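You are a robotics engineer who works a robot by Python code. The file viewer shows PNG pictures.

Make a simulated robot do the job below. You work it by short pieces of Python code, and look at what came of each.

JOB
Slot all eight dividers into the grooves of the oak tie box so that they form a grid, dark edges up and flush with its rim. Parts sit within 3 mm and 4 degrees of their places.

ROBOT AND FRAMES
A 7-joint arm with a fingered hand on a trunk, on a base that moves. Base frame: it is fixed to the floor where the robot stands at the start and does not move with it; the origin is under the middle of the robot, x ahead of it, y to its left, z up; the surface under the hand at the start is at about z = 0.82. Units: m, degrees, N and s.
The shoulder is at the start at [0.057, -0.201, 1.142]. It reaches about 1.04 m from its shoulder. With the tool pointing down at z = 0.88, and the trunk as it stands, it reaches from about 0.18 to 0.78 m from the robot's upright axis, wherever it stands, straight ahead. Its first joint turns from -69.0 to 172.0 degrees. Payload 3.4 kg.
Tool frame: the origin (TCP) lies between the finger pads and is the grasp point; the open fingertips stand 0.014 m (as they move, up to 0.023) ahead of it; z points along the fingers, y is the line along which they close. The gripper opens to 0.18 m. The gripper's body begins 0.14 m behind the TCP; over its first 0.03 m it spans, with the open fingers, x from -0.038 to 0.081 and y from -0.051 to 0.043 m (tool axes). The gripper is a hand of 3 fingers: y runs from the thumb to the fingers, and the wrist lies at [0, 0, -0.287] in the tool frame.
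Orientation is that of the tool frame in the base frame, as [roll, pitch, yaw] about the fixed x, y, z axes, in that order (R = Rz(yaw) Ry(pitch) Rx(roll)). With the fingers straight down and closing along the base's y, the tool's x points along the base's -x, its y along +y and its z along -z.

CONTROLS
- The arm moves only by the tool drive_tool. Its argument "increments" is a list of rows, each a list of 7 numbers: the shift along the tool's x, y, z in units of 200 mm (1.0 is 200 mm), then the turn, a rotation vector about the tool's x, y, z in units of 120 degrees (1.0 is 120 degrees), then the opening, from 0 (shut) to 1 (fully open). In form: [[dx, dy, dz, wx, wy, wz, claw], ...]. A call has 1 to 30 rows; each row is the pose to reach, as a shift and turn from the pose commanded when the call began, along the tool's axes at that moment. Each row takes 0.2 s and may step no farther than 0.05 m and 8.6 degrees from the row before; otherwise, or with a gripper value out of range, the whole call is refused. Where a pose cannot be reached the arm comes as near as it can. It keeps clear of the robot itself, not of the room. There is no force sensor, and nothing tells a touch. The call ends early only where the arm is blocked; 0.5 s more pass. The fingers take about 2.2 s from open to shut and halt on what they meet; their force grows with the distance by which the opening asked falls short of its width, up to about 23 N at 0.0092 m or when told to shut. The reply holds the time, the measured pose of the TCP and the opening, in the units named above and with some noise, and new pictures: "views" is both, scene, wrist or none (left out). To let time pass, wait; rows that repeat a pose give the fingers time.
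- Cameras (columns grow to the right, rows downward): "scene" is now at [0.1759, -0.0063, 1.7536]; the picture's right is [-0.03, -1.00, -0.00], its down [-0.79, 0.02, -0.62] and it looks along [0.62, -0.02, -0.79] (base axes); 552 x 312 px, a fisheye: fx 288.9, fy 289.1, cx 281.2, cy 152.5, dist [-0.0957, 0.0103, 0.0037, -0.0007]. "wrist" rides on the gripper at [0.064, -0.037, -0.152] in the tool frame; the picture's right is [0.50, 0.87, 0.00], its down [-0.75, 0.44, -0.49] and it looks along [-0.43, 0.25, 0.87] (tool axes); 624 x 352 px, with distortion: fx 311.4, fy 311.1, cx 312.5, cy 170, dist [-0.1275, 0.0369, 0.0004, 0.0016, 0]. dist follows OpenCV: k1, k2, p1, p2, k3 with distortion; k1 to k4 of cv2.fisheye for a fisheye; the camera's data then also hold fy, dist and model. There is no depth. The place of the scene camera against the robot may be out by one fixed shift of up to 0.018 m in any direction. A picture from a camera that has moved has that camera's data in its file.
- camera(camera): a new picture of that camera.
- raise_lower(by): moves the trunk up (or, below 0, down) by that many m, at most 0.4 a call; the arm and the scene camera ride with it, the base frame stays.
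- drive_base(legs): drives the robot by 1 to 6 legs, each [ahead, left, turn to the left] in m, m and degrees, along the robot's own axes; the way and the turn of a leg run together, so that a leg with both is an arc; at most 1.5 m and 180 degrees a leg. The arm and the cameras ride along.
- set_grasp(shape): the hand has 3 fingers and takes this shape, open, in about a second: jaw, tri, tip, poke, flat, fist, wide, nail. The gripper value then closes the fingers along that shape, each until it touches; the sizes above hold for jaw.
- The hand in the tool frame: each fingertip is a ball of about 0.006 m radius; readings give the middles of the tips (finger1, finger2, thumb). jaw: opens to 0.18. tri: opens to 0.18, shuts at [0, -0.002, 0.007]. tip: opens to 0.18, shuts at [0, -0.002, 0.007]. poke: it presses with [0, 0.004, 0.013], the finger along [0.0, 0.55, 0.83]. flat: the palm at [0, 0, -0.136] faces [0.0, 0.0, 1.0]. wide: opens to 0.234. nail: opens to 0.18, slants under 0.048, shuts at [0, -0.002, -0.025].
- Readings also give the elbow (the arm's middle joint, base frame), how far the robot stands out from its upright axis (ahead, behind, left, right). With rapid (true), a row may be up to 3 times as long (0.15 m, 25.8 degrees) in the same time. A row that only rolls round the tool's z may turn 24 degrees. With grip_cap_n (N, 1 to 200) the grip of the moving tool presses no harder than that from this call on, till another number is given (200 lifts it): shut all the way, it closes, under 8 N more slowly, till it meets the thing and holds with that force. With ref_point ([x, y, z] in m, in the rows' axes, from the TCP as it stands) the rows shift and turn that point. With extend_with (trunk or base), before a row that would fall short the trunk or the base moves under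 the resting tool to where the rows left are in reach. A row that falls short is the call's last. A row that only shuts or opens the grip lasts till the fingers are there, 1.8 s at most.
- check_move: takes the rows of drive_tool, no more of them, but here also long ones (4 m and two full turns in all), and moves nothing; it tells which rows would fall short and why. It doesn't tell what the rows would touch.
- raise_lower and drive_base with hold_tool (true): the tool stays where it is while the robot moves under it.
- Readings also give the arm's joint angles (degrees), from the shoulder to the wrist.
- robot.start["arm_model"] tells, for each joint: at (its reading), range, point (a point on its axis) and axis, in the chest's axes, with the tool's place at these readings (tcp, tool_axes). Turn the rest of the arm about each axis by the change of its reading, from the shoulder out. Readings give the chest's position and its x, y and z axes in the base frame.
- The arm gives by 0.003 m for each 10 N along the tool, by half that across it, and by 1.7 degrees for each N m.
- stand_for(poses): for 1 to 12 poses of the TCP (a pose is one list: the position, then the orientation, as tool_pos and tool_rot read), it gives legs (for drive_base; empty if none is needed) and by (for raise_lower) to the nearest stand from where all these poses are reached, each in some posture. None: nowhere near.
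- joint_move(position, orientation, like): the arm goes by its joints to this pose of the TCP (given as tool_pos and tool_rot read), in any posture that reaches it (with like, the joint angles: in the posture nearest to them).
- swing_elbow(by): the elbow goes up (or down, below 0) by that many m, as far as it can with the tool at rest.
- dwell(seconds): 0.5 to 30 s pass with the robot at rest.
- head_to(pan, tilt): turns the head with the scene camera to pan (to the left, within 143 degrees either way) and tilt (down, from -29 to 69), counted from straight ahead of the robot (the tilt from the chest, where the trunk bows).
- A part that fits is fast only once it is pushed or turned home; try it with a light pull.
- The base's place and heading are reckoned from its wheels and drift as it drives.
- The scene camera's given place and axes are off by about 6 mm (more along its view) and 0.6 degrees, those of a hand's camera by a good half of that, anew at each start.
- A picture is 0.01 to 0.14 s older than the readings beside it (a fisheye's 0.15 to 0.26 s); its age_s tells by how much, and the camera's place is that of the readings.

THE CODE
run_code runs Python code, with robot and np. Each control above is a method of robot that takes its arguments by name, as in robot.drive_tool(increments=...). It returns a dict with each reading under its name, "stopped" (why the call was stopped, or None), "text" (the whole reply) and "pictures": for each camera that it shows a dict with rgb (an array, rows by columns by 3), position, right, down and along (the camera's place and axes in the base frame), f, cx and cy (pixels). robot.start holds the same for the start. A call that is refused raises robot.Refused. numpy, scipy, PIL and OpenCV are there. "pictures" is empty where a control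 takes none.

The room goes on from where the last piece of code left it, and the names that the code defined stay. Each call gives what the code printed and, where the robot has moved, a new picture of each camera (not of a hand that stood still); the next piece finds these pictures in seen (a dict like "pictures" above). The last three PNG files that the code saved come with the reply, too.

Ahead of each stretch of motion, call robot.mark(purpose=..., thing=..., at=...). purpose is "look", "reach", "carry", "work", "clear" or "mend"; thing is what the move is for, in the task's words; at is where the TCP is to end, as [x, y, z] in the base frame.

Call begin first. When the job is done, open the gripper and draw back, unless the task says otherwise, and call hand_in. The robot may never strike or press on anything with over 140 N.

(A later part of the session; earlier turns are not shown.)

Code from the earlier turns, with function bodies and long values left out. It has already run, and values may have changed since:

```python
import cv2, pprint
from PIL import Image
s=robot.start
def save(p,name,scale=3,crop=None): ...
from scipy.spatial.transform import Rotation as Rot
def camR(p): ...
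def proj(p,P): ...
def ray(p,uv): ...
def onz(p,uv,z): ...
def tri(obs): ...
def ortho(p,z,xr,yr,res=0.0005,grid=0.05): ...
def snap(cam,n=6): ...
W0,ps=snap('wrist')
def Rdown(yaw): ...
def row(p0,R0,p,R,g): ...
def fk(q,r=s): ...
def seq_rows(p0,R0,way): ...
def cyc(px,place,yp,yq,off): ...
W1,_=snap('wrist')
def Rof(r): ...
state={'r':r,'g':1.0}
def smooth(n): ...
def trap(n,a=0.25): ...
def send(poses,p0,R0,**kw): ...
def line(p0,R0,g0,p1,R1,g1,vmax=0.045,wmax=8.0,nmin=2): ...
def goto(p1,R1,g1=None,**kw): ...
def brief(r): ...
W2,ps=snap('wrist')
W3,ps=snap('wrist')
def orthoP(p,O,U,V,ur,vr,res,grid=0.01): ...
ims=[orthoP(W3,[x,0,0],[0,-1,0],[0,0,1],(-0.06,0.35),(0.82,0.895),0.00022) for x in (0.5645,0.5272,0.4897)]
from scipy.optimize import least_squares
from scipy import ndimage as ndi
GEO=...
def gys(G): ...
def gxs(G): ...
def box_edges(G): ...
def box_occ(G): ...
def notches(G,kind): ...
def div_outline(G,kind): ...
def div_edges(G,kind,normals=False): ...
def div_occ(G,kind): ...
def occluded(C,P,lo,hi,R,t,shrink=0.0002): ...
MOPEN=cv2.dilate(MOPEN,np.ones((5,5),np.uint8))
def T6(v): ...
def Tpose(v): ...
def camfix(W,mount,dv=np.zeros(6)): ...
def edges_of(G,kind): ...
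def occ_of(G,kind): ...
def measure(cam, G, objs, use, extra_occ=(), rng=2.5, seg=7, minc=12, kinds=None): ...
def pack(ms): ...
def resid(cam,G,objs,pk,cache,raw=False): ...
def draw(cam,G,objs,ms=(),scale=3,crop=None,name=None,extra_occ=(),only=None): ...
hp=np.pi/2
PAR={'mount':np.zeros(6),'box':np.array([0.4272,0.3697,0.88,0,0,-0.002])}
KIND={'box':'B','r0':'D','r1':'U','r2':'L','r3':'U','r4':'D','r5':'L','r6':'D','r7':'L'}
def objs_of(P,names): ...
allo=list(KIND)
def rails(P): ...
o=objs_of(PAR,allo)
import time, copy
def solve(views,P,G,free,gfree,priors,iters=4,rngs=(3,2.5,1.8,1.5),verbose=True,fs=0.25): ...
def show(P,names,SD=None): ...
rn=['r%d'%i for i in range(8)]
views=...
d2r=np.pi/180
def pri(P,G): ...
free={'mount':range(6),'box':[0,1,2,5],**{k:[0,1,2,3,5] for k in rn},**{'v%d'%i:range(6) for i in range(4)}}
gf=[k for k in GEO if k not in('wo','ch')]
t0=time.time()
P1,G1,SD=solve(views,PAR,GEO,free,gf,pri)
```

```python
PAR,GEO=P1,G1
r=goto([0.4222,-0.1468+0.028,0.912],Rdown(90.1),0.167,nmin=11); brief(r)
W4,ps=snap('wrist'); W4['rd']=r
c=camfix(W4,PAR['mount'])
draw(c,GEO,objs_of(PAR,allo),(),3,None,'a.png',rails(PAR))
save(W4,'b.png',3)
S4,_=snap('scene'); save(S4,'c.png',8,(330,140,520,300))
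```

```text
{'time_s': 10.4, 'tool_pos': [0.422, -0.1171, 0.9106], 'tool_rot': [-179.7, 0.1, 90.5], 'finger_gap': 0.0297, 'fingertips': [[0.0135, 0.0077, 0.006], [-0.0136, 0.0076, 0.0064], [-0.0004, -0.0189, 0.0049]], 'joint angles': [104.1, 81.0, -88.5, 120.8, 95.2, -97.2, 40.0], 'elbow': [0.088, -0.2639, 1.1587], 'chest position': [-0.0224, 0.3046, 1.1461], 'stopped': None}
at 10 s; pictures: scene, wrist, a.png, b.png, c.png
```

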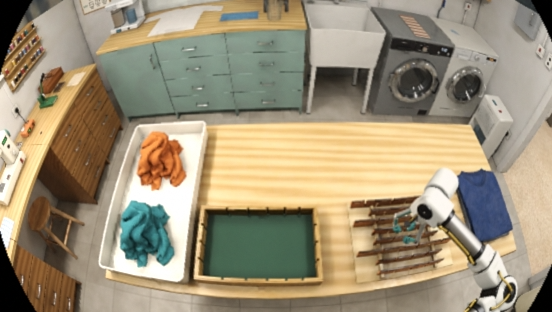

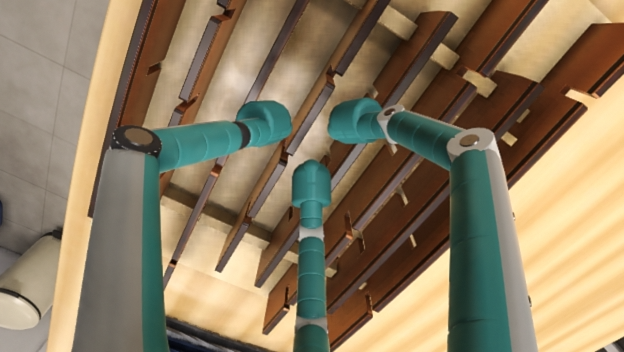

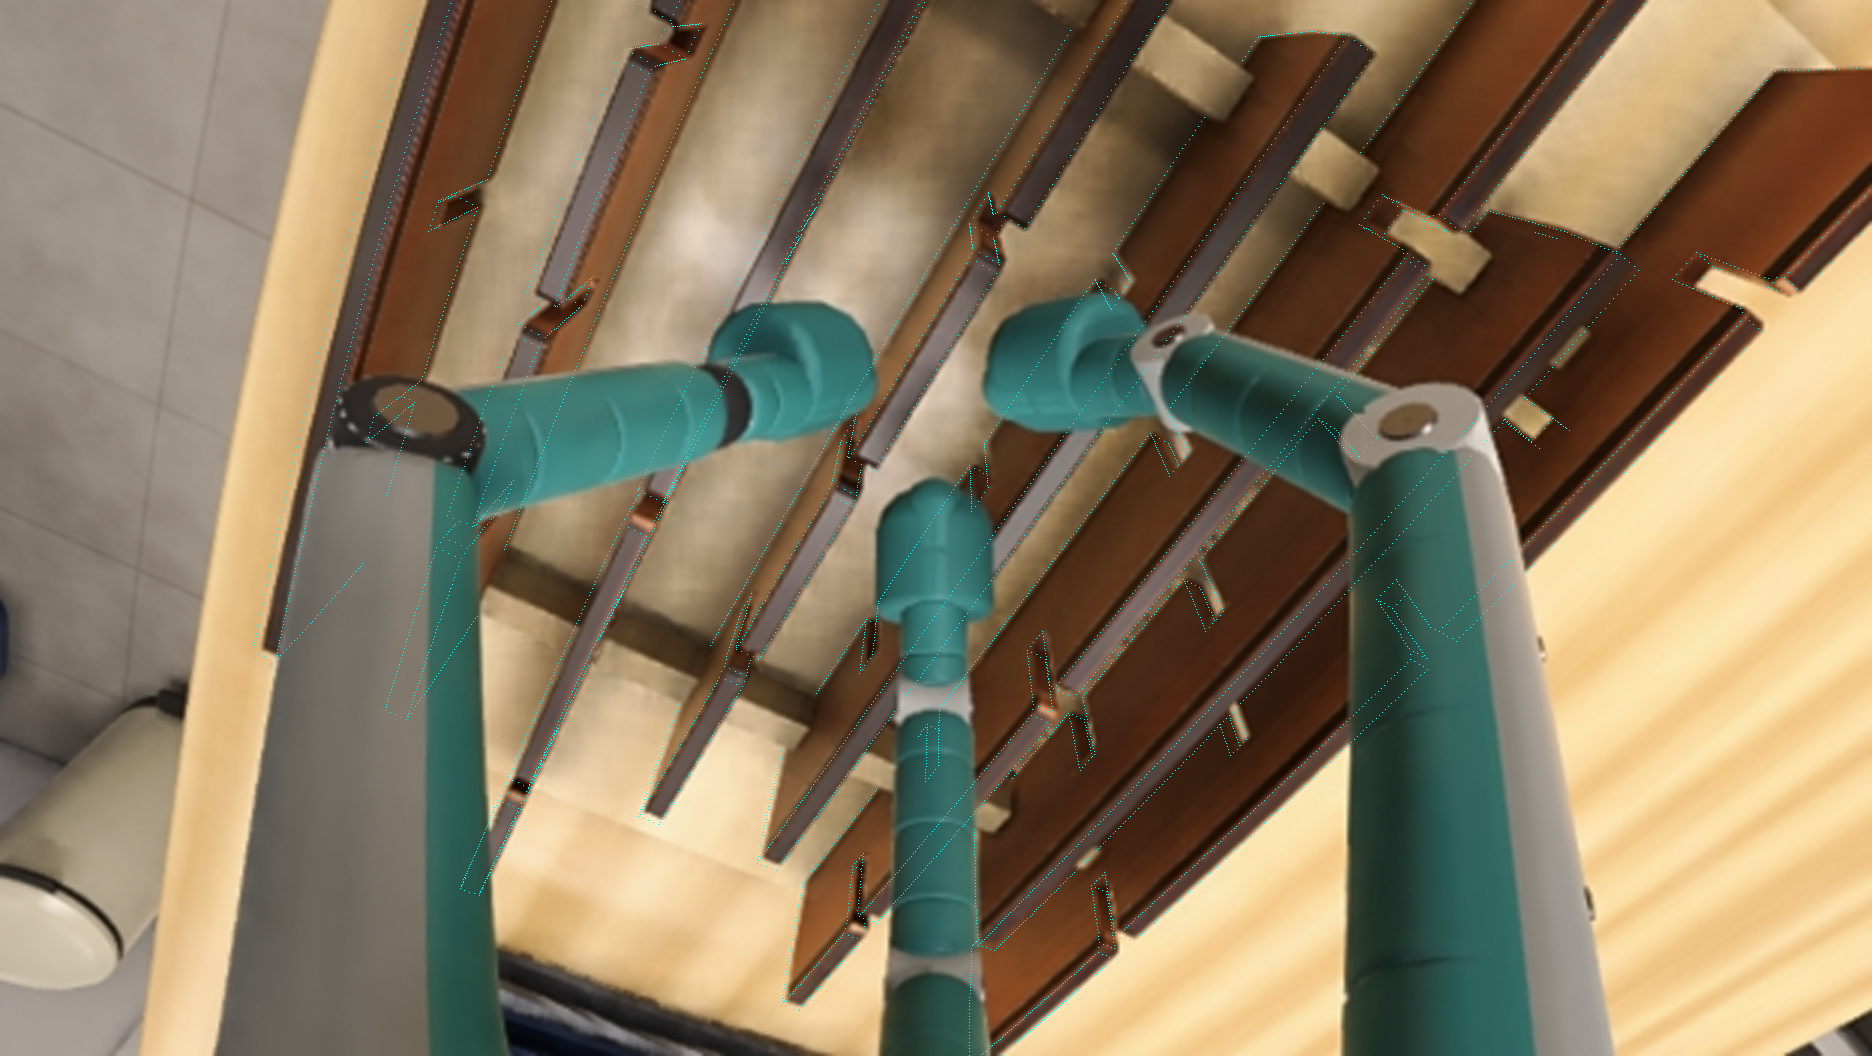

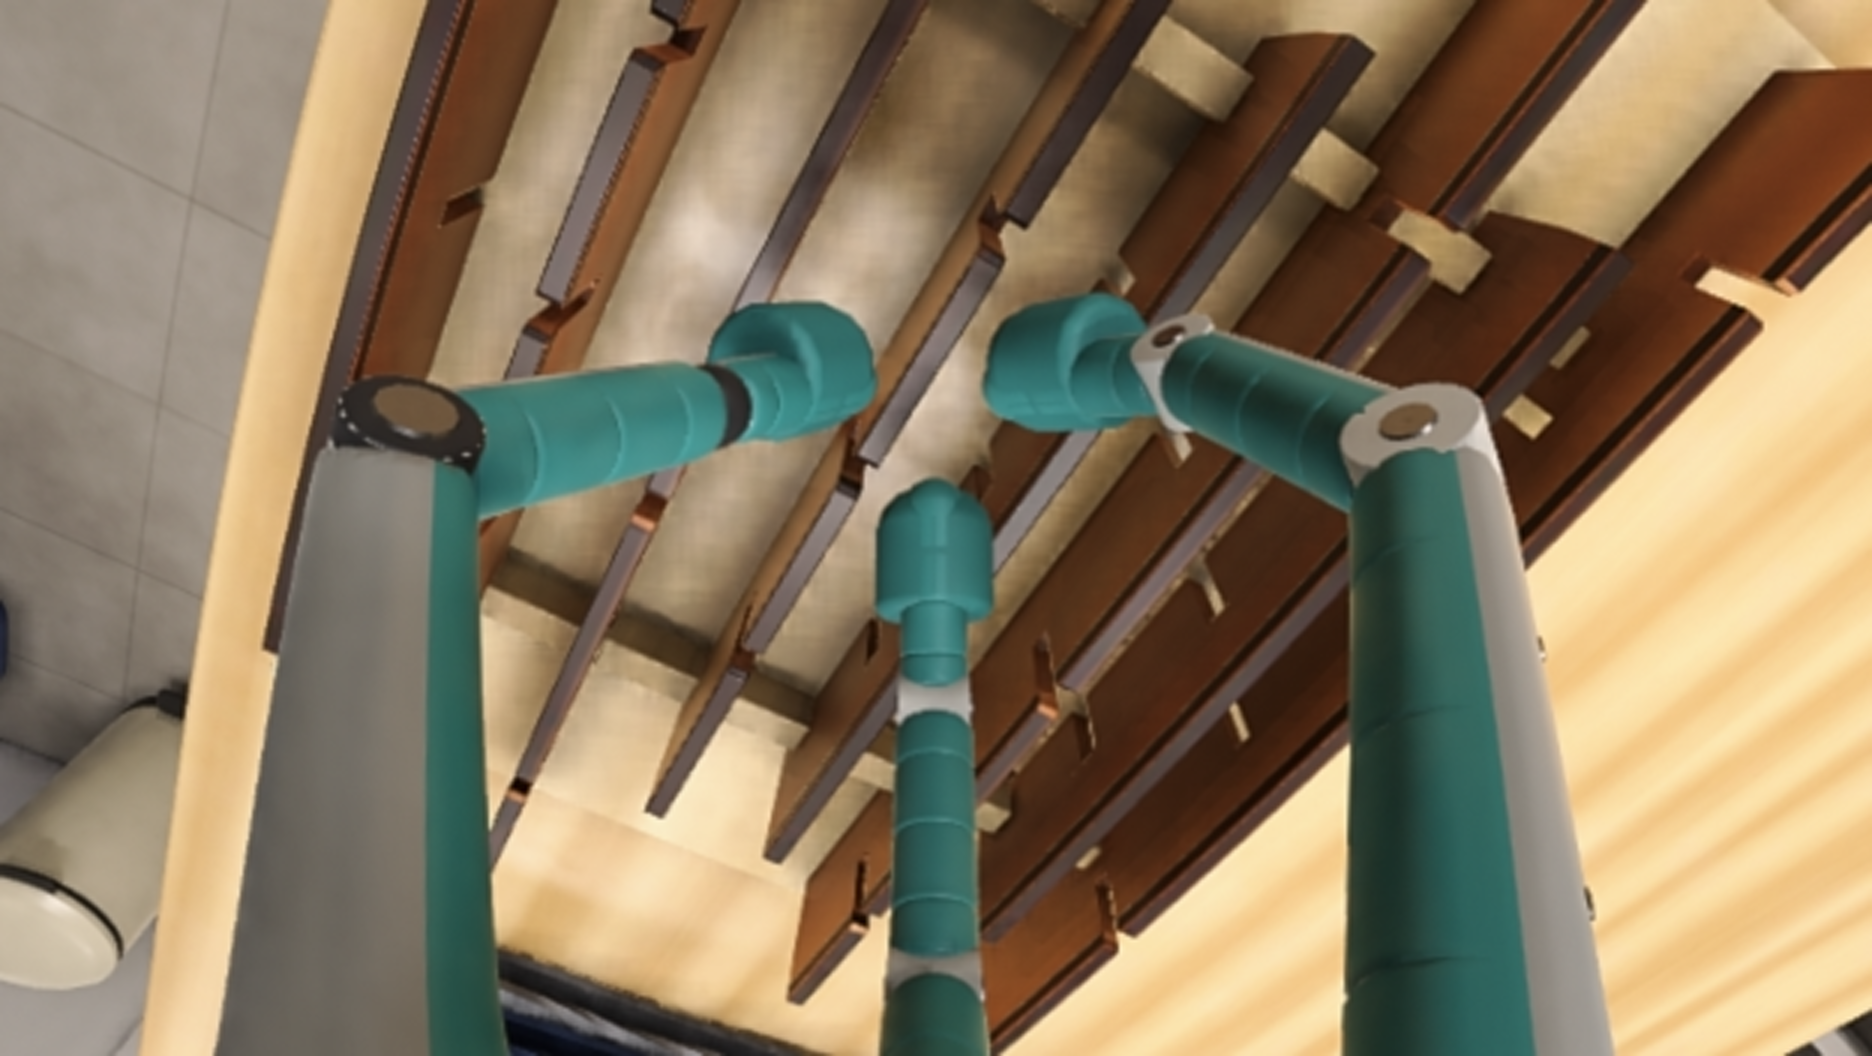

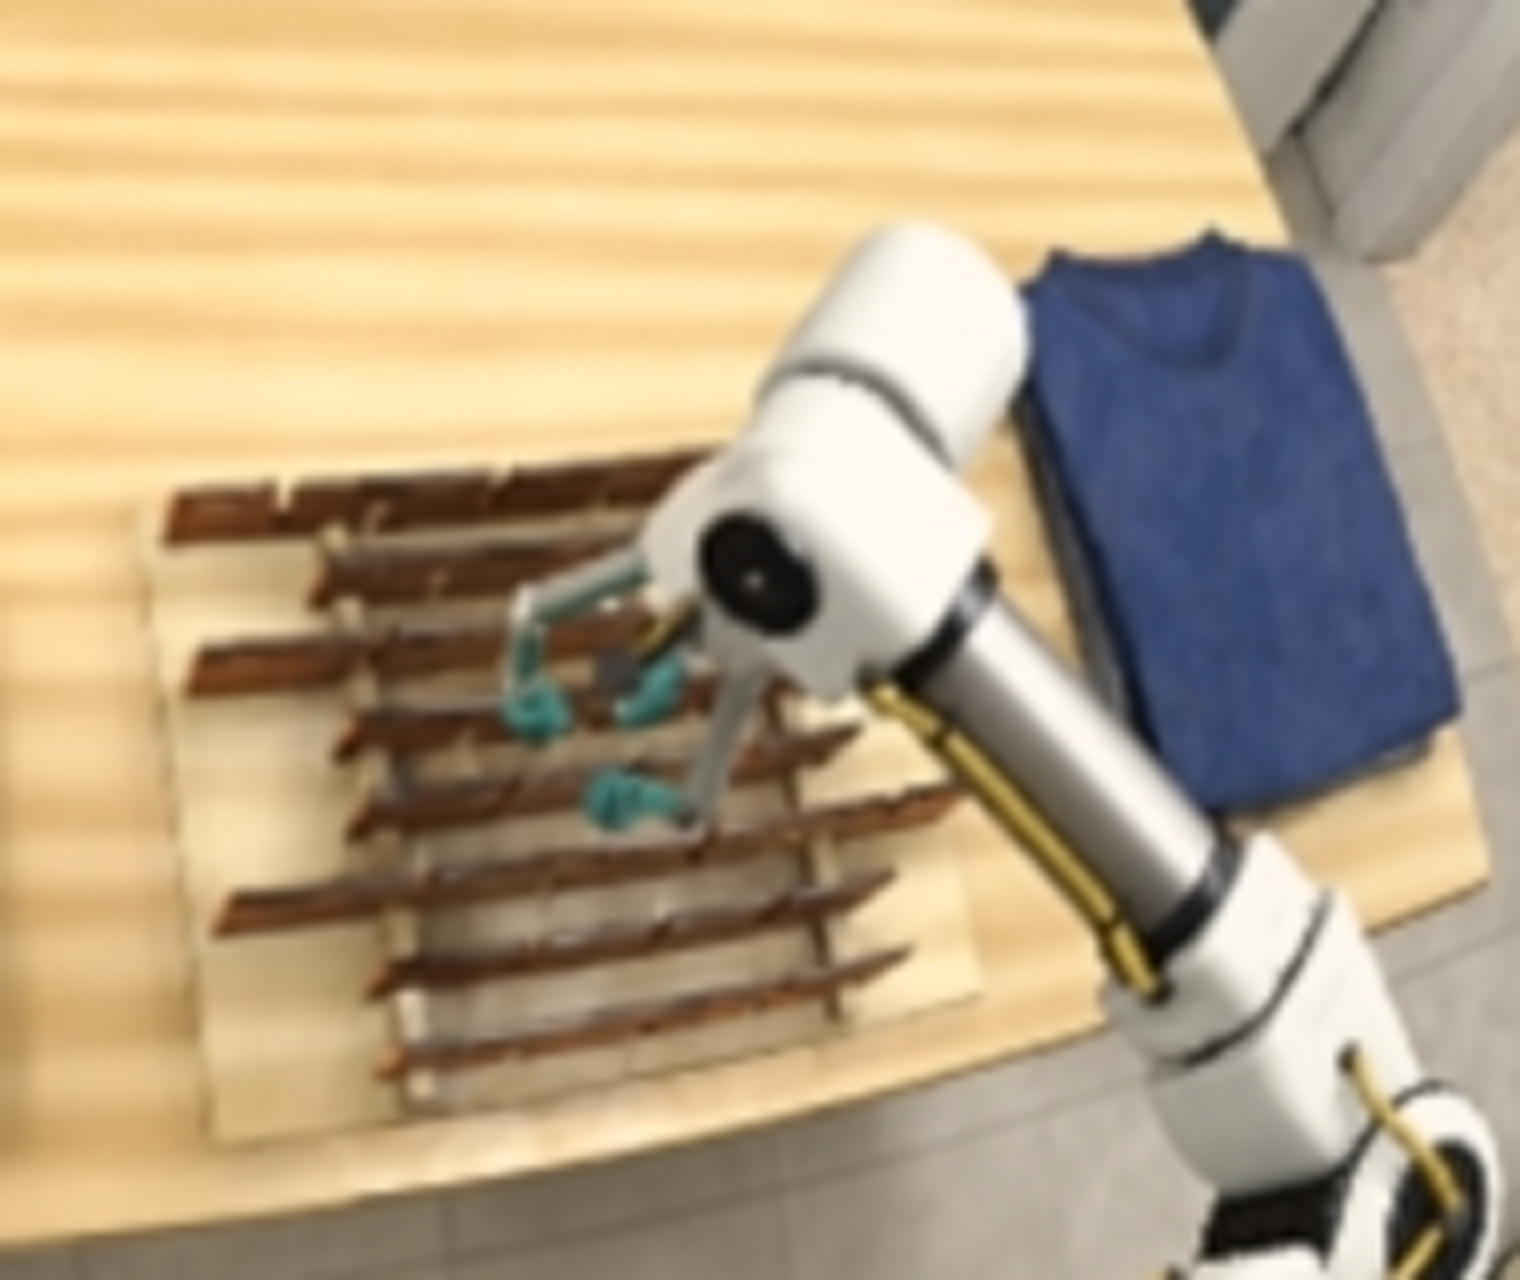

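```python
MSH=np.zeros((352,624),np.uint8)
for poly in ([(68,352),(85,250),(106,150),(110,130),(130,122),(152,127),(232,118),(240,103),(275,96),(298,112),(304,135),(285,148),(245,155),(163,176),(170,352)],
             [(300,160),(312,148),(325,158),(335,175),(334,210),(328,235),(333,352),(291,352),(294,235),(288,205),(288,172)],
             [(318,125),(330,100),(365,93),(385,103),(402,101),(410,110),(462,126),(485,124),(500,140),(520,240),(541,352),(445,352),(447,175),(385,148),(340,150)]):
    cv2.fillPoly(MSH,[np.array(poly,np.int32)],1)
MSH=cv2.dilate(MSH,np.ones((7,7),np.uint8))
W4['mask']=MSH
# nominal camera in tool frame
c30,s30=np.cos(np.pi/6),0.5
RCT=np.mean([camR(W)@Rof(W['rd']) for W in (W0,W1,W2,W3,W4)],0); u_,_,v_=np.linalg.svd(RCT); RCT=u_@v_
PCT=np.mean([Rof(W['rd']).T@(W['position']-np.array(W['rd']['tool_pos'])) for W in (W0,W1,W2,W3,W4)],0)
print(RCT,PCT)
ct=dict(W4);ct['position']=PCT;ct['right'],ct['down'],ct['along']=RCT
print('tips',proj(ct,np.array(r['fingertips']))*3, proj(ct,np.array(s['fingertips']))*3)
for uv in [(878,375),(850,315),(800,302),(740,310),(710,355),(800,432),(735,405),(420,410),(440,450)]:
    d=ray(ct,np.array(uv)/3)[0]; print(uv,np.round(PCT+d*(-PCT[0]/d[0]),4))
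views.append(dict(W=W4,name='v4',objs=lambda P,c:objs_of(P,allo),use=rn,occ=rails(PAR)))
def pri(P,G):
    o=[P['mount']/np.r_[[0.002]*3,[0.25*d2r]*3]]
    o.append(P['v0']/np.r_[0.004,0.004,0.0007,0.1*d2r,0.1*d2r,0.4*d2r])
    for k in ('v1','v2','v3','v4'): o.append(P[k]/np.r_[[0.0005]*3,[0.07*d2r]*3])
    for k in rn: o.append([(P[k][2]-P['r3'][2])/0.00003,P[k][3]/(1*d2r)])
    o.append([(G['th']-0.024)/0.004,(G['nd']-0.025)/0.002])
    return np.concatenate(o)
free['v4']=range(6)
P1,G1,SD=solve(views,PAR,GEO,free,gf,pri,rngs=(3.5,2.5,1.8,1.5))
show(P1,['mount','box']+rn+['v0','v1','v2','v3','v4'],SD)
print({k:(round(float(G1[k])*1e3,2),round(float(SD.get(k,0)),2)) for k in G1})
v=views[4];draw(v['cam'],G1,v['o'],v['ms'],3,None,'a.png',rails(PAR))
```

```text
[[ 5.00114676e-01  8.65959182e-01 -8.06524697e-05]
 [-7.53661548e-01  4.35213906e-01 -4.92527286e-01]
 [-4.26473425e-01  2.46380909e-01  8.70296999e-01]] [ 0.06395759 -0.03642481 -0.15137208]
tips [[1008.86642282  398.52196196]
 [ 934.01173255  509.51248073]
 [ 843.09604629  394.51672411]] [[1426.02037727  181.20222707]
 [ 936.43980852  799.25050407]
 [ 447.4974185   184.94042215]]
(878, 375) [ 0.     -0.013   0.0212]
(850, 315) [ 0.     -0.0216  0.0463]
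(800, 302) [ 0.     -0.0326  0.0381]
(740, 310) [ 0.     -0.0422  0.0175]
(710, 355) [ 0.     -0.0425 -0.0073]
(800, 432) [ 0.     -0.0245 -0.018 ]
(735, 405) [ 0.     -0.0353 -0.0198]
(420, 410) [ 0.     -0.0672 -0.0576]
(440, 450) [ 0.     -0.0621 -0.0629]
v0 {'r1': 4, 'r5': 52, 'r3': 30, 'r7': 52, 'box': 90, 'r4': 29, 'r2': 28, 'r6': 26} median|e| 0.068
v1 {'r5': 14, 'r7': 14, 'box': 143, 'r4': 1, 'r6': 1} median|e| 0.060
v2 {'r1': 13, 'r5': 39, 'r3': 23, 'r7': 28, 'r0': 8, 'box': 123, 'r4': 24, 'r2': 35, 'r6': 27} median|e| 0.123
v3 {'r1': 54, 'r5': 66, 'r3': 57, 'r7': 63, 'r0': 53, 'r4': 60, 'r2': 56, 'r6': 55} median|e| 0.129
v4 {'r1': 33, 'r5': 62, 'r3': 62, 'r7': 61, 'r0': 45, 'r4': 39, 'r2': 54, 'r6': 49} median|e| 0.086
mount  [0.89, 1.29, 0.81] mm  [-0.18, 0.03, 0.018] deg  sd [0.64, 0.87, 1.25, 0.03, 0.07, 0.11]
box    [430.1, 373.61, 878.55] mm  [0.0, 0.0, -0.191] deg  sd [0.96, 0.94, 1.55, 0.0, 0.0, 0.12]
r0     [306.95, -147.57, 875.72] mm  [0.033, 0.0, 90.181] deg  sd [0.69, 0.7, 1.51, 0.08, 0.0, 0.12]
r1     [344.95, -147.65, 875.72] mm  [-0.03, 0.0, 90.185] deg  sd [0.73, 0.72, 1.51, 0.07, 0.0, 0.13]
r2     [382.98, -147.33, 875.72] mm  [0.35, 0.0, 90.169] deg  sd [0.77, 0.79, 1.51, 0.06, 0.0, 0.12]
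r3     [421.06, -147.56, 875.72] mm  [0.214, 0.0, 90.196] deg  sd [0.81, 0.83, 1.51, 0.08, 0.0, 0.12]
r4     [459.07, -147.43, 875.72] mm  [0.168, 0.0, 90.182] deg  sd [0.86, 0.9, 1.51, 0.09, 0.0, 0.12]
r5     [496.88, -147.24, 875.72] mm  [-0.039, 0.0, 90.175] deg  sd [0.91, 0.97, 1.51, 0.1, 0.0, 0.12]
r6     [536.13, -147.07, 875.72] mm  [1.365, 0.0, 90.203] deg  sd [0.97, 1.03, 1.51, 0.16, 0.0, 0.13]
r7     [572.71, -147.1, 875.72] mm  [0.288, 0.0, -89.822] deg  sd [1.02, 1.1, 1.51, 0.14, 0.0, 0.12]
v0     [-0.28, -2.06, -0.02] mm  [-0.036, -0.016, -0.019] deg  sd [0.77, 0.7, 0.28, 0.04, 0.04, 0.03]
v1     [-0.07, 0.21, 0.05] mm  [0.071, 0.016, -0.035] deg  sd [0.32, 0.32, 0.26, 0.03, 0.04, 0.03]
v2     [0.0, -0.21, 0.13] mm  [0.044, -0.062, -0.061] deg  sd [0.26, 0.27, 0.22, 0.03, 0.03, 0.03]
v3     [0.25, 0.41, -0.71] mm  [0.039, 0.046, 0.083] deg  sd [0.25, 0.26, 0.21, 0.03, 0.03, 0.03]
v4     [-0.18, -0.38, 0.54] mm  [-0.045, 0.072, 0.014] deg  sd [0.26, 0.27, 0.29, 0.03, 0.03, 0.03]
{'a': (123.07, 0.23), 'b': (188.24, 0.33), 'gd': (7.17, 0.08), 'gw': (7.91, 0.14), 'wo': (14.0, 0.0), 'Hb': (49.51, 0.17), 'g0': (-140.16, 0.25), 'g1': (-90.25, 0.18), 'g2': (-32.26, 0.12), 'g3': (33.81, 0.15), 'g4': (108.15, 0.22), 'hx': (61.91, 0.13), 't': (6.19, 0.05), 'H': (49.53, 0.17), 'Ls': (257.04, 0.48), 'Ll': (386.92, 0.7), 'nw': (7.35, 0.07), 'nd': (25.54, 0.16), 'tp': (2.83, 0.13), 'th': (30.05, 1.3), 'ch': (1.3, 0.0), 'bias': (82.0, 0.02)}
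at 10 s; pictures: a.png
```

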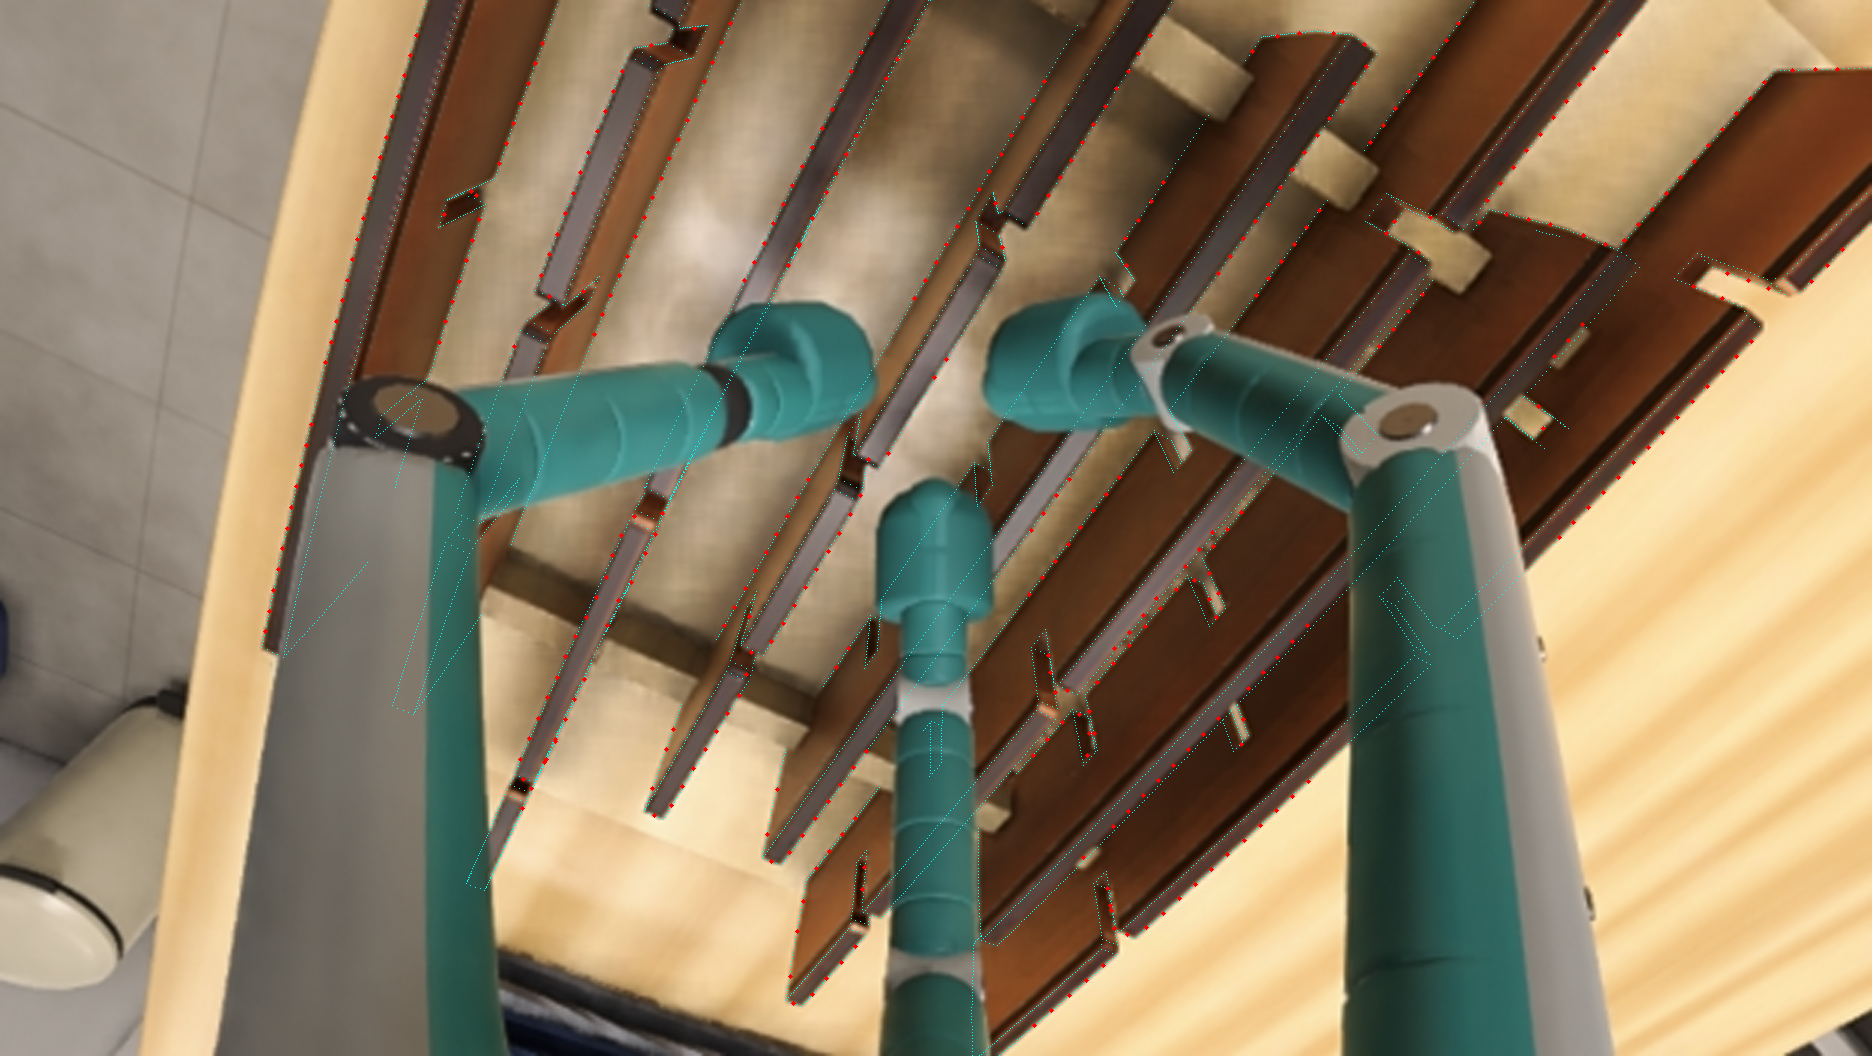

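```python
def mount_pri(P):
    m=P['mount'];p=np.array([0,-0.01,0.172]);d=m[:3]+np.cross(m[3:],p)
    return np.r_[m/np.r_[0.002,0.002,0.0025,[0.3*d2r]*3],d[:2]/0.0004]
def pri(P,G):
    o=[mount_pri(P)]
    o.append(P['v0']/np.r_[0.004,0.004,0.0007,0.1*d2r,0.1*d2r,0.4*d2r])
    for k in ('v1','v2','v3','v4'): o.append(P[k]/np.r_[[0.0007]*3,[0.08*d2r]*3])
    for k in rn: o.append([(P[k][2]-P['r3'][2])/0.00003,P[k][3]/(1*d2r)])
    o.append([(G['th']-0.024)/0.004,(G['nd']-0.025)/0.002])
    return np.concatenate(o)
P1,G1,SD=solve(views,P1,G1,free,gf,pri,iters=2,rngs=(1.8,1.5))
show(P1,['mount','box']+rn+['v0','v1','v2','v3','v4'],SD)
print({k:(round(float(G1[k])*1e3,2),round(float(SD.get(k,0)),2)) for k in G1})
PAR,GEO=P1,G1
def toolpose(W,dv):
    R=Rot.from_rotvec(dv[3:]).as_matrix()@camR(W).T@RCT
    return W['position']+dv[:3]-R@PCT,R
def eul(R): return np.round(Rot.from_matrix(R).as_euler('xyz',degrees=True),2)
pt,Rt=toolpose(W4,PAR['v4']); print(pt,eul(Rt))
Rd,td=Tpose(PAR['r3']); print(Rt.T@(td-pt), eul(Rt.T@Rd))
```

```text
v0 {'r1': 4, 'r5': 52, 'r3': 30, 'r7': 52, 'box': 90, 'r4': 29, 'r2': 28, 'r6': 24} median|e| 0.065
v1 {'r5': 14, 'r7': 14, 'box': 143, 'r4': 1, 'r6': 1} median|e| 0.063
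v2 {'r1': 13, 'r5': 39, 'r3': 23, 'r7': 28, 'r0': 8, 'box': 123, 'r4': 24, 'r2': 35, 'r6': 27} median|e| 0.118
v3 {'r1': 56, 'r5': 66, 'r3': 57, 'r7': 63, 'r0': 54, 'r4': 60, 'r2': 57, 'r6': 55} median|e| 0.122
v4 {'r1': 33, 'r5': 61, 'r3': 62, 'r7': 61, 'r0': 45, 'r4': 39, 'r2': 54, 'r6': 49} median|e| 0.076
mount  [-0.01, -0.41, 2.17] mm  [-0.172, 0.028, 0.052] deg  sd [0.27, 0.29, 1.22, 0.04, 0.06, 0.08]
box    [428.88, 372.5, 877.69] mm  [0.0, 0.0, -0.227] deg  sd [0.98, 0.55, 1.59, 0.0, 0.0, 0.09]
r0     [305.93, -147.06, 874.61] mm  [0.016, 0.0, 90.153] deg  sd [0.5, 0.71, 1.52, 0.08, 0.0, 0.1]
r1     [343.79, -147.1, 874.61] mm  [-0.057, 0.0, 90.162] deg  sd [0.52, 0.69, 1.53, 0.07, 0.0, 0.1]
r2     [381.7, -146.91, 874.61] mm  [0.315, 0.0, 90.141] deg  sd [0.55, 0.74, 1.53, 0.06, 0.0, 0.1]
r3     [419.67, -147.07, 874.61] mm  [0.204, 0.0, 90.163] deg  sd [0.59, 0.76, 1.52, 0.08, 0.0, 0.1]
r4     [457.55, -146.89, 874.61] mm  [0.142, 0.0, 90.148] deg  sd [0.63, 0.8, 1.53, 0.09, 0.0, 0.1]
r5     [495.25, -146.83, 874.61] mm  [-0.071, 0.0, 90.144] deg  sd [0.68, 0.84, 1.53, 0.1, 0.0, 0.09]
r6     [533.23, -146.62, 874.61] mm  [-0.091, 0.0, 90.179] deg  sd [0.73, 0.88, 1.53, 0.14, 0.0, 0.1]
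r7     [570.83, -146.73, 874.62] mm  [0.343, 0.0, -89.856] deg  sd [0.79, 0.92, 1.53, 0.14, 0.0, 0.1]
v0     [-0.73, -1.02, -0.13] mm  [-0.028, 0.004, -0.015] deg  sd [0.48, 0.72, 0.31, 0.04, 0.04, 0.03]
v1     [-0.25, 0.34, 0.03] mm  [0.079, 0.029, -0.036] deg  sd [0.43, 0.43, 0.33, 0.04, 0.04, 0.03]
v2     [0.25, -0.17, 0.05] mm  [0.051, -0.061, -0.058] deg  sd [0.33, 0.32, 0.27, 0.03, 0.04, 0.03]
v3     [0.29, 0.31, -0.78] mm  [0.015, 0.045, 0.079] deg  sd [0.33, 0.34, 0.27, 0.04, 0.04, 0.03]
v4     [-0.27, -0.45, 0.84] mm  [-0.056, 0.071, 0.018] deg  sd [0.36, 0.36, 0.36, 0.03, 0.03, 0.03]
{'a': (122.61, 0.24), 'b': (187.61, 0.35), 'gd': (7.14, 0.08), 'gw': (7.75, 0.14), 'wo': (14.0, 0.0), 'Hb': (49.22, 0.17), 'g0': (-139.74, 0.27), 'g1': (-89.97, 0.19), 'g2': (-32.15, 0.12), 'g3': (33.71, 0.15), 'g4': (107.78, 0.23), 'hx': (61.7, 0.13), 't': (6.08, 0.05), 'H': (49.4, 0.17), 'Ls': (255.96, 0.5), 'Ll': (385.7, 0.73), 'nw': (7.43, 0.07), 'nd': (25.6, 0.16), 'tp': (2.77, 0.12), 'th': (30.63, 1.19), 'ch': (1.3, 0.0), 'bias': (35.61, 0.02)}
[ 0.42292787 -0.11686804  0.91109199] [-1.7965e+02  1.3000e-01  9.0450e+01]
[-0.03008954 -0.00326874  0.03656881] [1.7985e+02 1.3000e-01 2.8000e-01]
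at 10 s; pictures: none, as the robot has not moved
```

```python
GZ=-0.003; GY=-0.0042
def grasp_pose(P,name,off,yaw):
    Rd,td=Tpose(P[name]); R=Rdown(yaw)
    return td+R@np.array([off,-GY,-GZ]),R
pg,Rg=grasp_pose(PAR,'r3',0.030,90.16); print(pg)
r=send(line(pt,Rt,0.145,pg,Rg,0.145,vmax=0.014),pt,Rt); brief(r)
W5,ps=snap('wrist'); W5['rd']=r; W5['mask']=MSH
def pri_view(name,sp=0.001,sr=0.12):
    return lambda P,G:P[name]/np.r_[[sp]*3,[sr*d2r]*3]
vv=[dict(W=W5,name='v5',objs=lambda P,c:objs_of(P,allo),use=[k for k in rn if k!='r3'],occ=rails(PAR))]
P2,_,SD=solve(vv,PAR,GEO,{'v5':range(6)},[],pri_view('v5'),rngs=(4,2.5,1.8,1.5))
show(P2,['v5'],SD)
pt,Rt=toolpose(W5,P2['v5']); print(pt,eul(Rt))
Rd,td=Tpose(PAR['r3']); print(Rt.T@(td-pt), eul(Rt.T@Rd))
v=vv[0];draw(v['cam'],GEO,v['o'],v['ms'],3,None,'a.png',rails(PAR))
```

```text
[ 0.42378662 -0.11705549  0.87161256]
{'time_s': 11.9, 'tool_pos': [0.4225, -0.1176, 0.8724], 'tool_rot': [180.0, 0.0, 90.0], 'finger_gap': 0.0265, 'fingertips': [[0.0158, 0.0096, 0.007], [-0.0156, 0.0093, 0.0069], [0.0006, -0.0193, 0.0066]], 'joint angles': [100.0, 81.8, -90.3, 121.8, 91.4, -92.2, 40.4], 'elbow': [0.0866, -0.2644, 1.1464], 'chest position': [-0.0224, 0.3047, 1.1461], 'stopped': None}
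v5 {'r1': 32, 'r5': 88, 'r7': 42, 'r0': 57, 'r4': 54, 'r2': 50, 'r6': 29} median|e| 0.092
v5     [0.57, 0.15, -0.37] mm  [0.058, -0.017, -0.068] deg  sd [0.04, 0.06, 0.03, 0.01, 0.01, 0.01]
[ 0.42282513 -0.11644418  0.8727718 ] [1.7991e+02 5.0000e-02 8.9980e+01]
[-0.03062536 -0.00314222 -0.00182147] [-1.797e+02  5.000e-02 -1.800e-01]
at 12 s; pictures: scene, wrist, a.png
```

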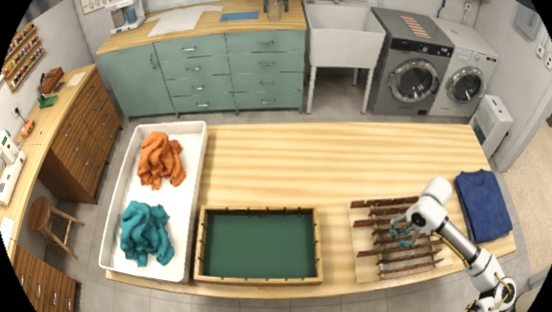

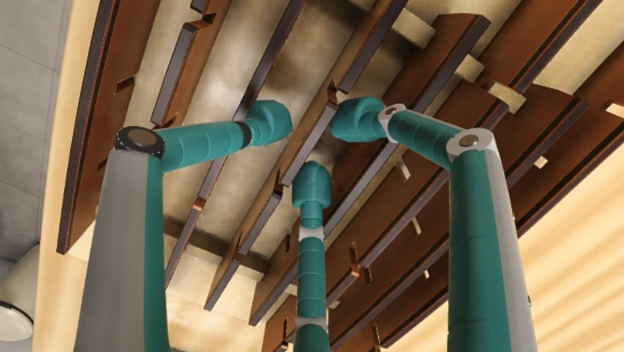

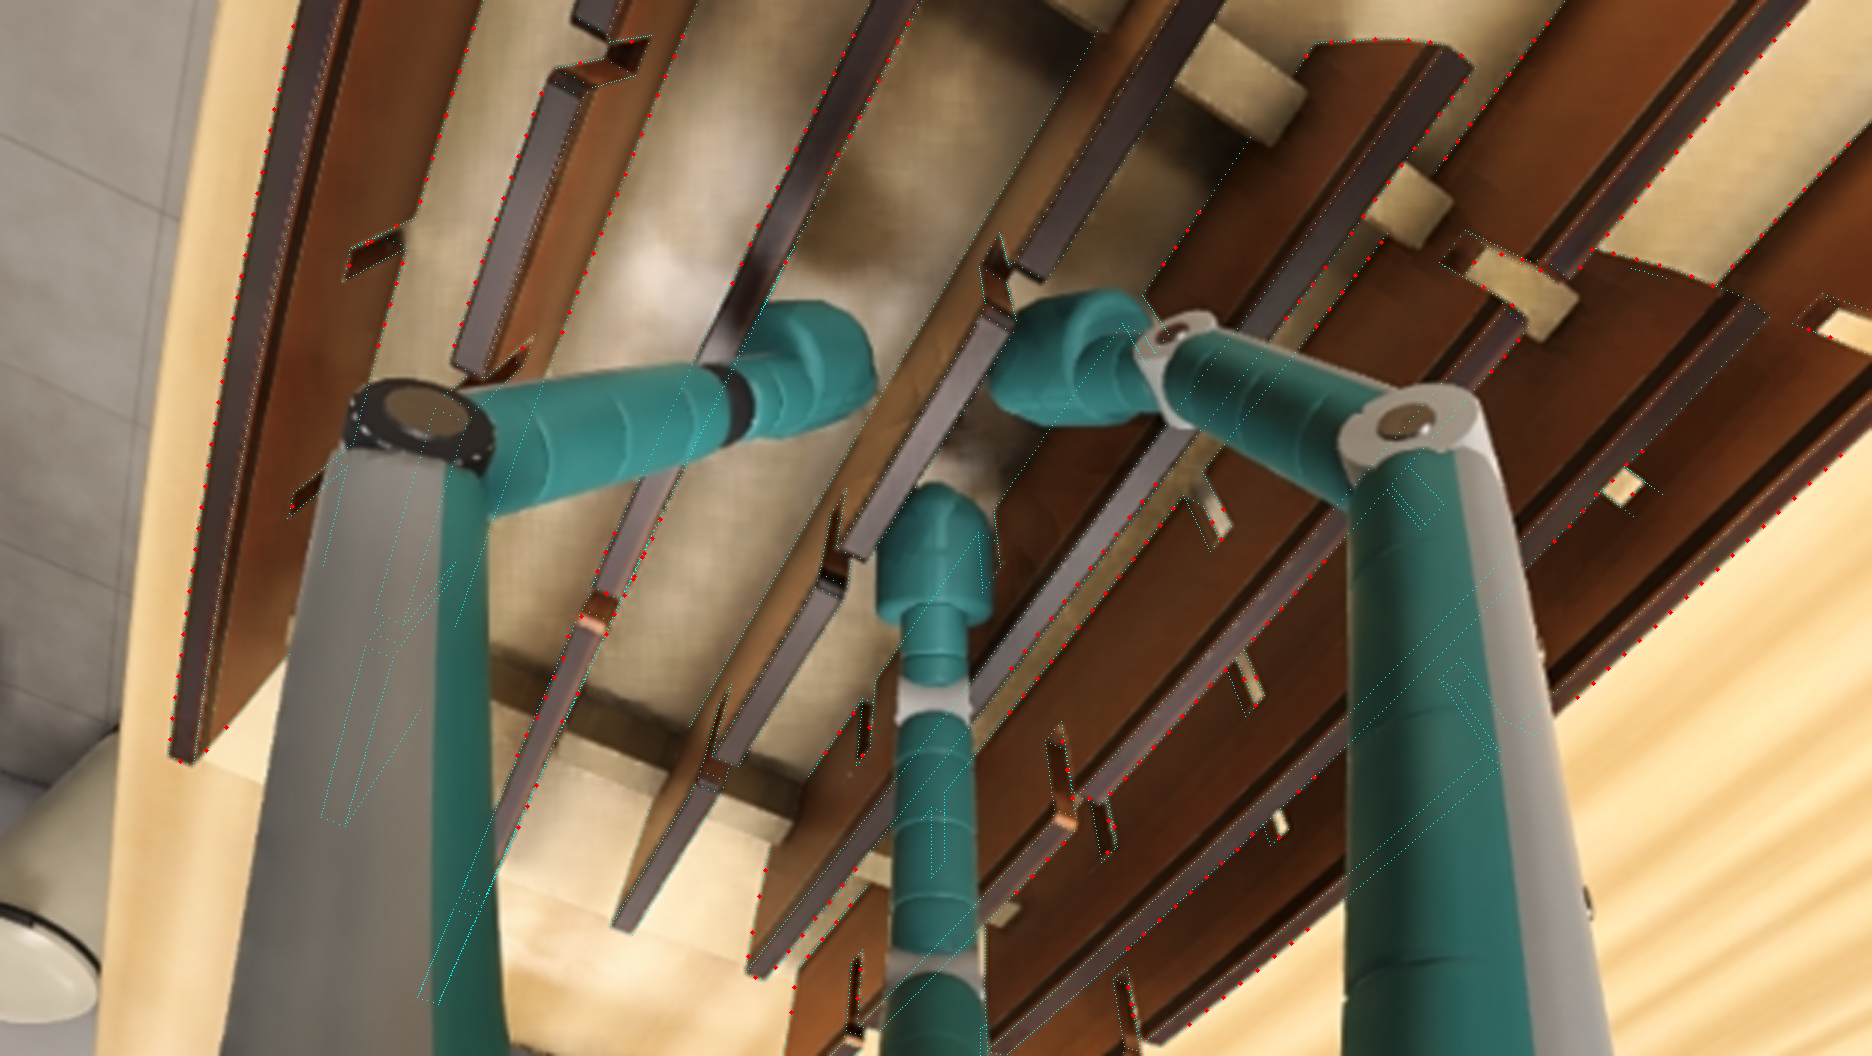

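```python
r=robot.drive_tool(increments=[[0,0.0005/0.2,0.001/0.2,0,0,0,0.07],[0,0.0005/0.2,0.001/0.2,0,0,0,0.0],[0,0.0005/0.2,0.001/0.2,0,0,0,0.0]]); state['r']=r; state['g']=0; brief(r)
W6,ps=snap('wrist'); W6['rd']=r; W6['mask']=MSH
vv=[dict(W=W6,name='v6',objs=lambda P,c:objs_of(P,allo),use=rn,occ=rails(PAR))]
P2,_,SD=solve(vv,PAR,GEO,{'v6':range(6),'r3':range(6)},[],lambda P,G:np.r_[pri_view('v6')(P,G),(P['r3']-PAR['r3'])/np.r_[0.003,0.003,0.0005,2*d2r,0.3*d2r,1*d2r]],rngs=(4,2.5,1.8,1.5))
show(P2,['v6','r3'],SD)
pt,Rt=toolpose(W6,P2['v6']); print(pt,eul(Rt))
Rd,td=Tpose(P2['r3']); print(Rt.T@(td-pt), eul(Rt.T@Rd))
v=vv[0];draw(v['cam'],GEO,v['o'],v['ms'],3,None,'a.png',rails(PAR))
save(W6,'b.png',8,(220,70,420,230))
```

```text
{'time_s': 13.5, 'tool_pos': [0.4214, -0.1163, 0.8712], 'tool_rot': [180.0, 0.0, 90.0], 'finger_gap': 0.007, 'fingertips': [[0.0048, 0.0028, 0.0063], [-0.0017, 0.002, 0.006], [-0.0004, -0.0096, 0.0058]], 'joint angles': [99.8, 81.8, -90.4, 121.8, 91.2, -91.9, 40.4], 'elbow': [0.0849, -0.2636, 1.1481], 'chest position': [-0.0224, 0.3046, 1.146], 'stopped': None}
v6 {'r1': 33, 'r5': 84, 'r3': 62, 'r7': 40, 'r0': 58, 'r4': 54, 'r2': 53, 'r6': 32} median|e| 0.097
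v6     [0.52, 0.49, 0.58] mm  [-0.044, 0.014, 0.038] deg  sd [0.04, 0.06, 0.03, 0.01, 0.01, 0.01]
r3     [419.18, -146.98, 874.72] mm  [-0.62, -0.157, 90.283] deg  sd [0.07, 0.2, 0.28, 0.08, 0.11, 0.03]
[ 0.42277276 -0.11654854  0.87070077] [1.799e+02 2.000e-02 8.997e+01]
[-0.0304345  -0.00356894 -0.00401111] [179.48   0.18  -0.32]
at 14 s; pictures: scene, wrist, a.png, b.png
```

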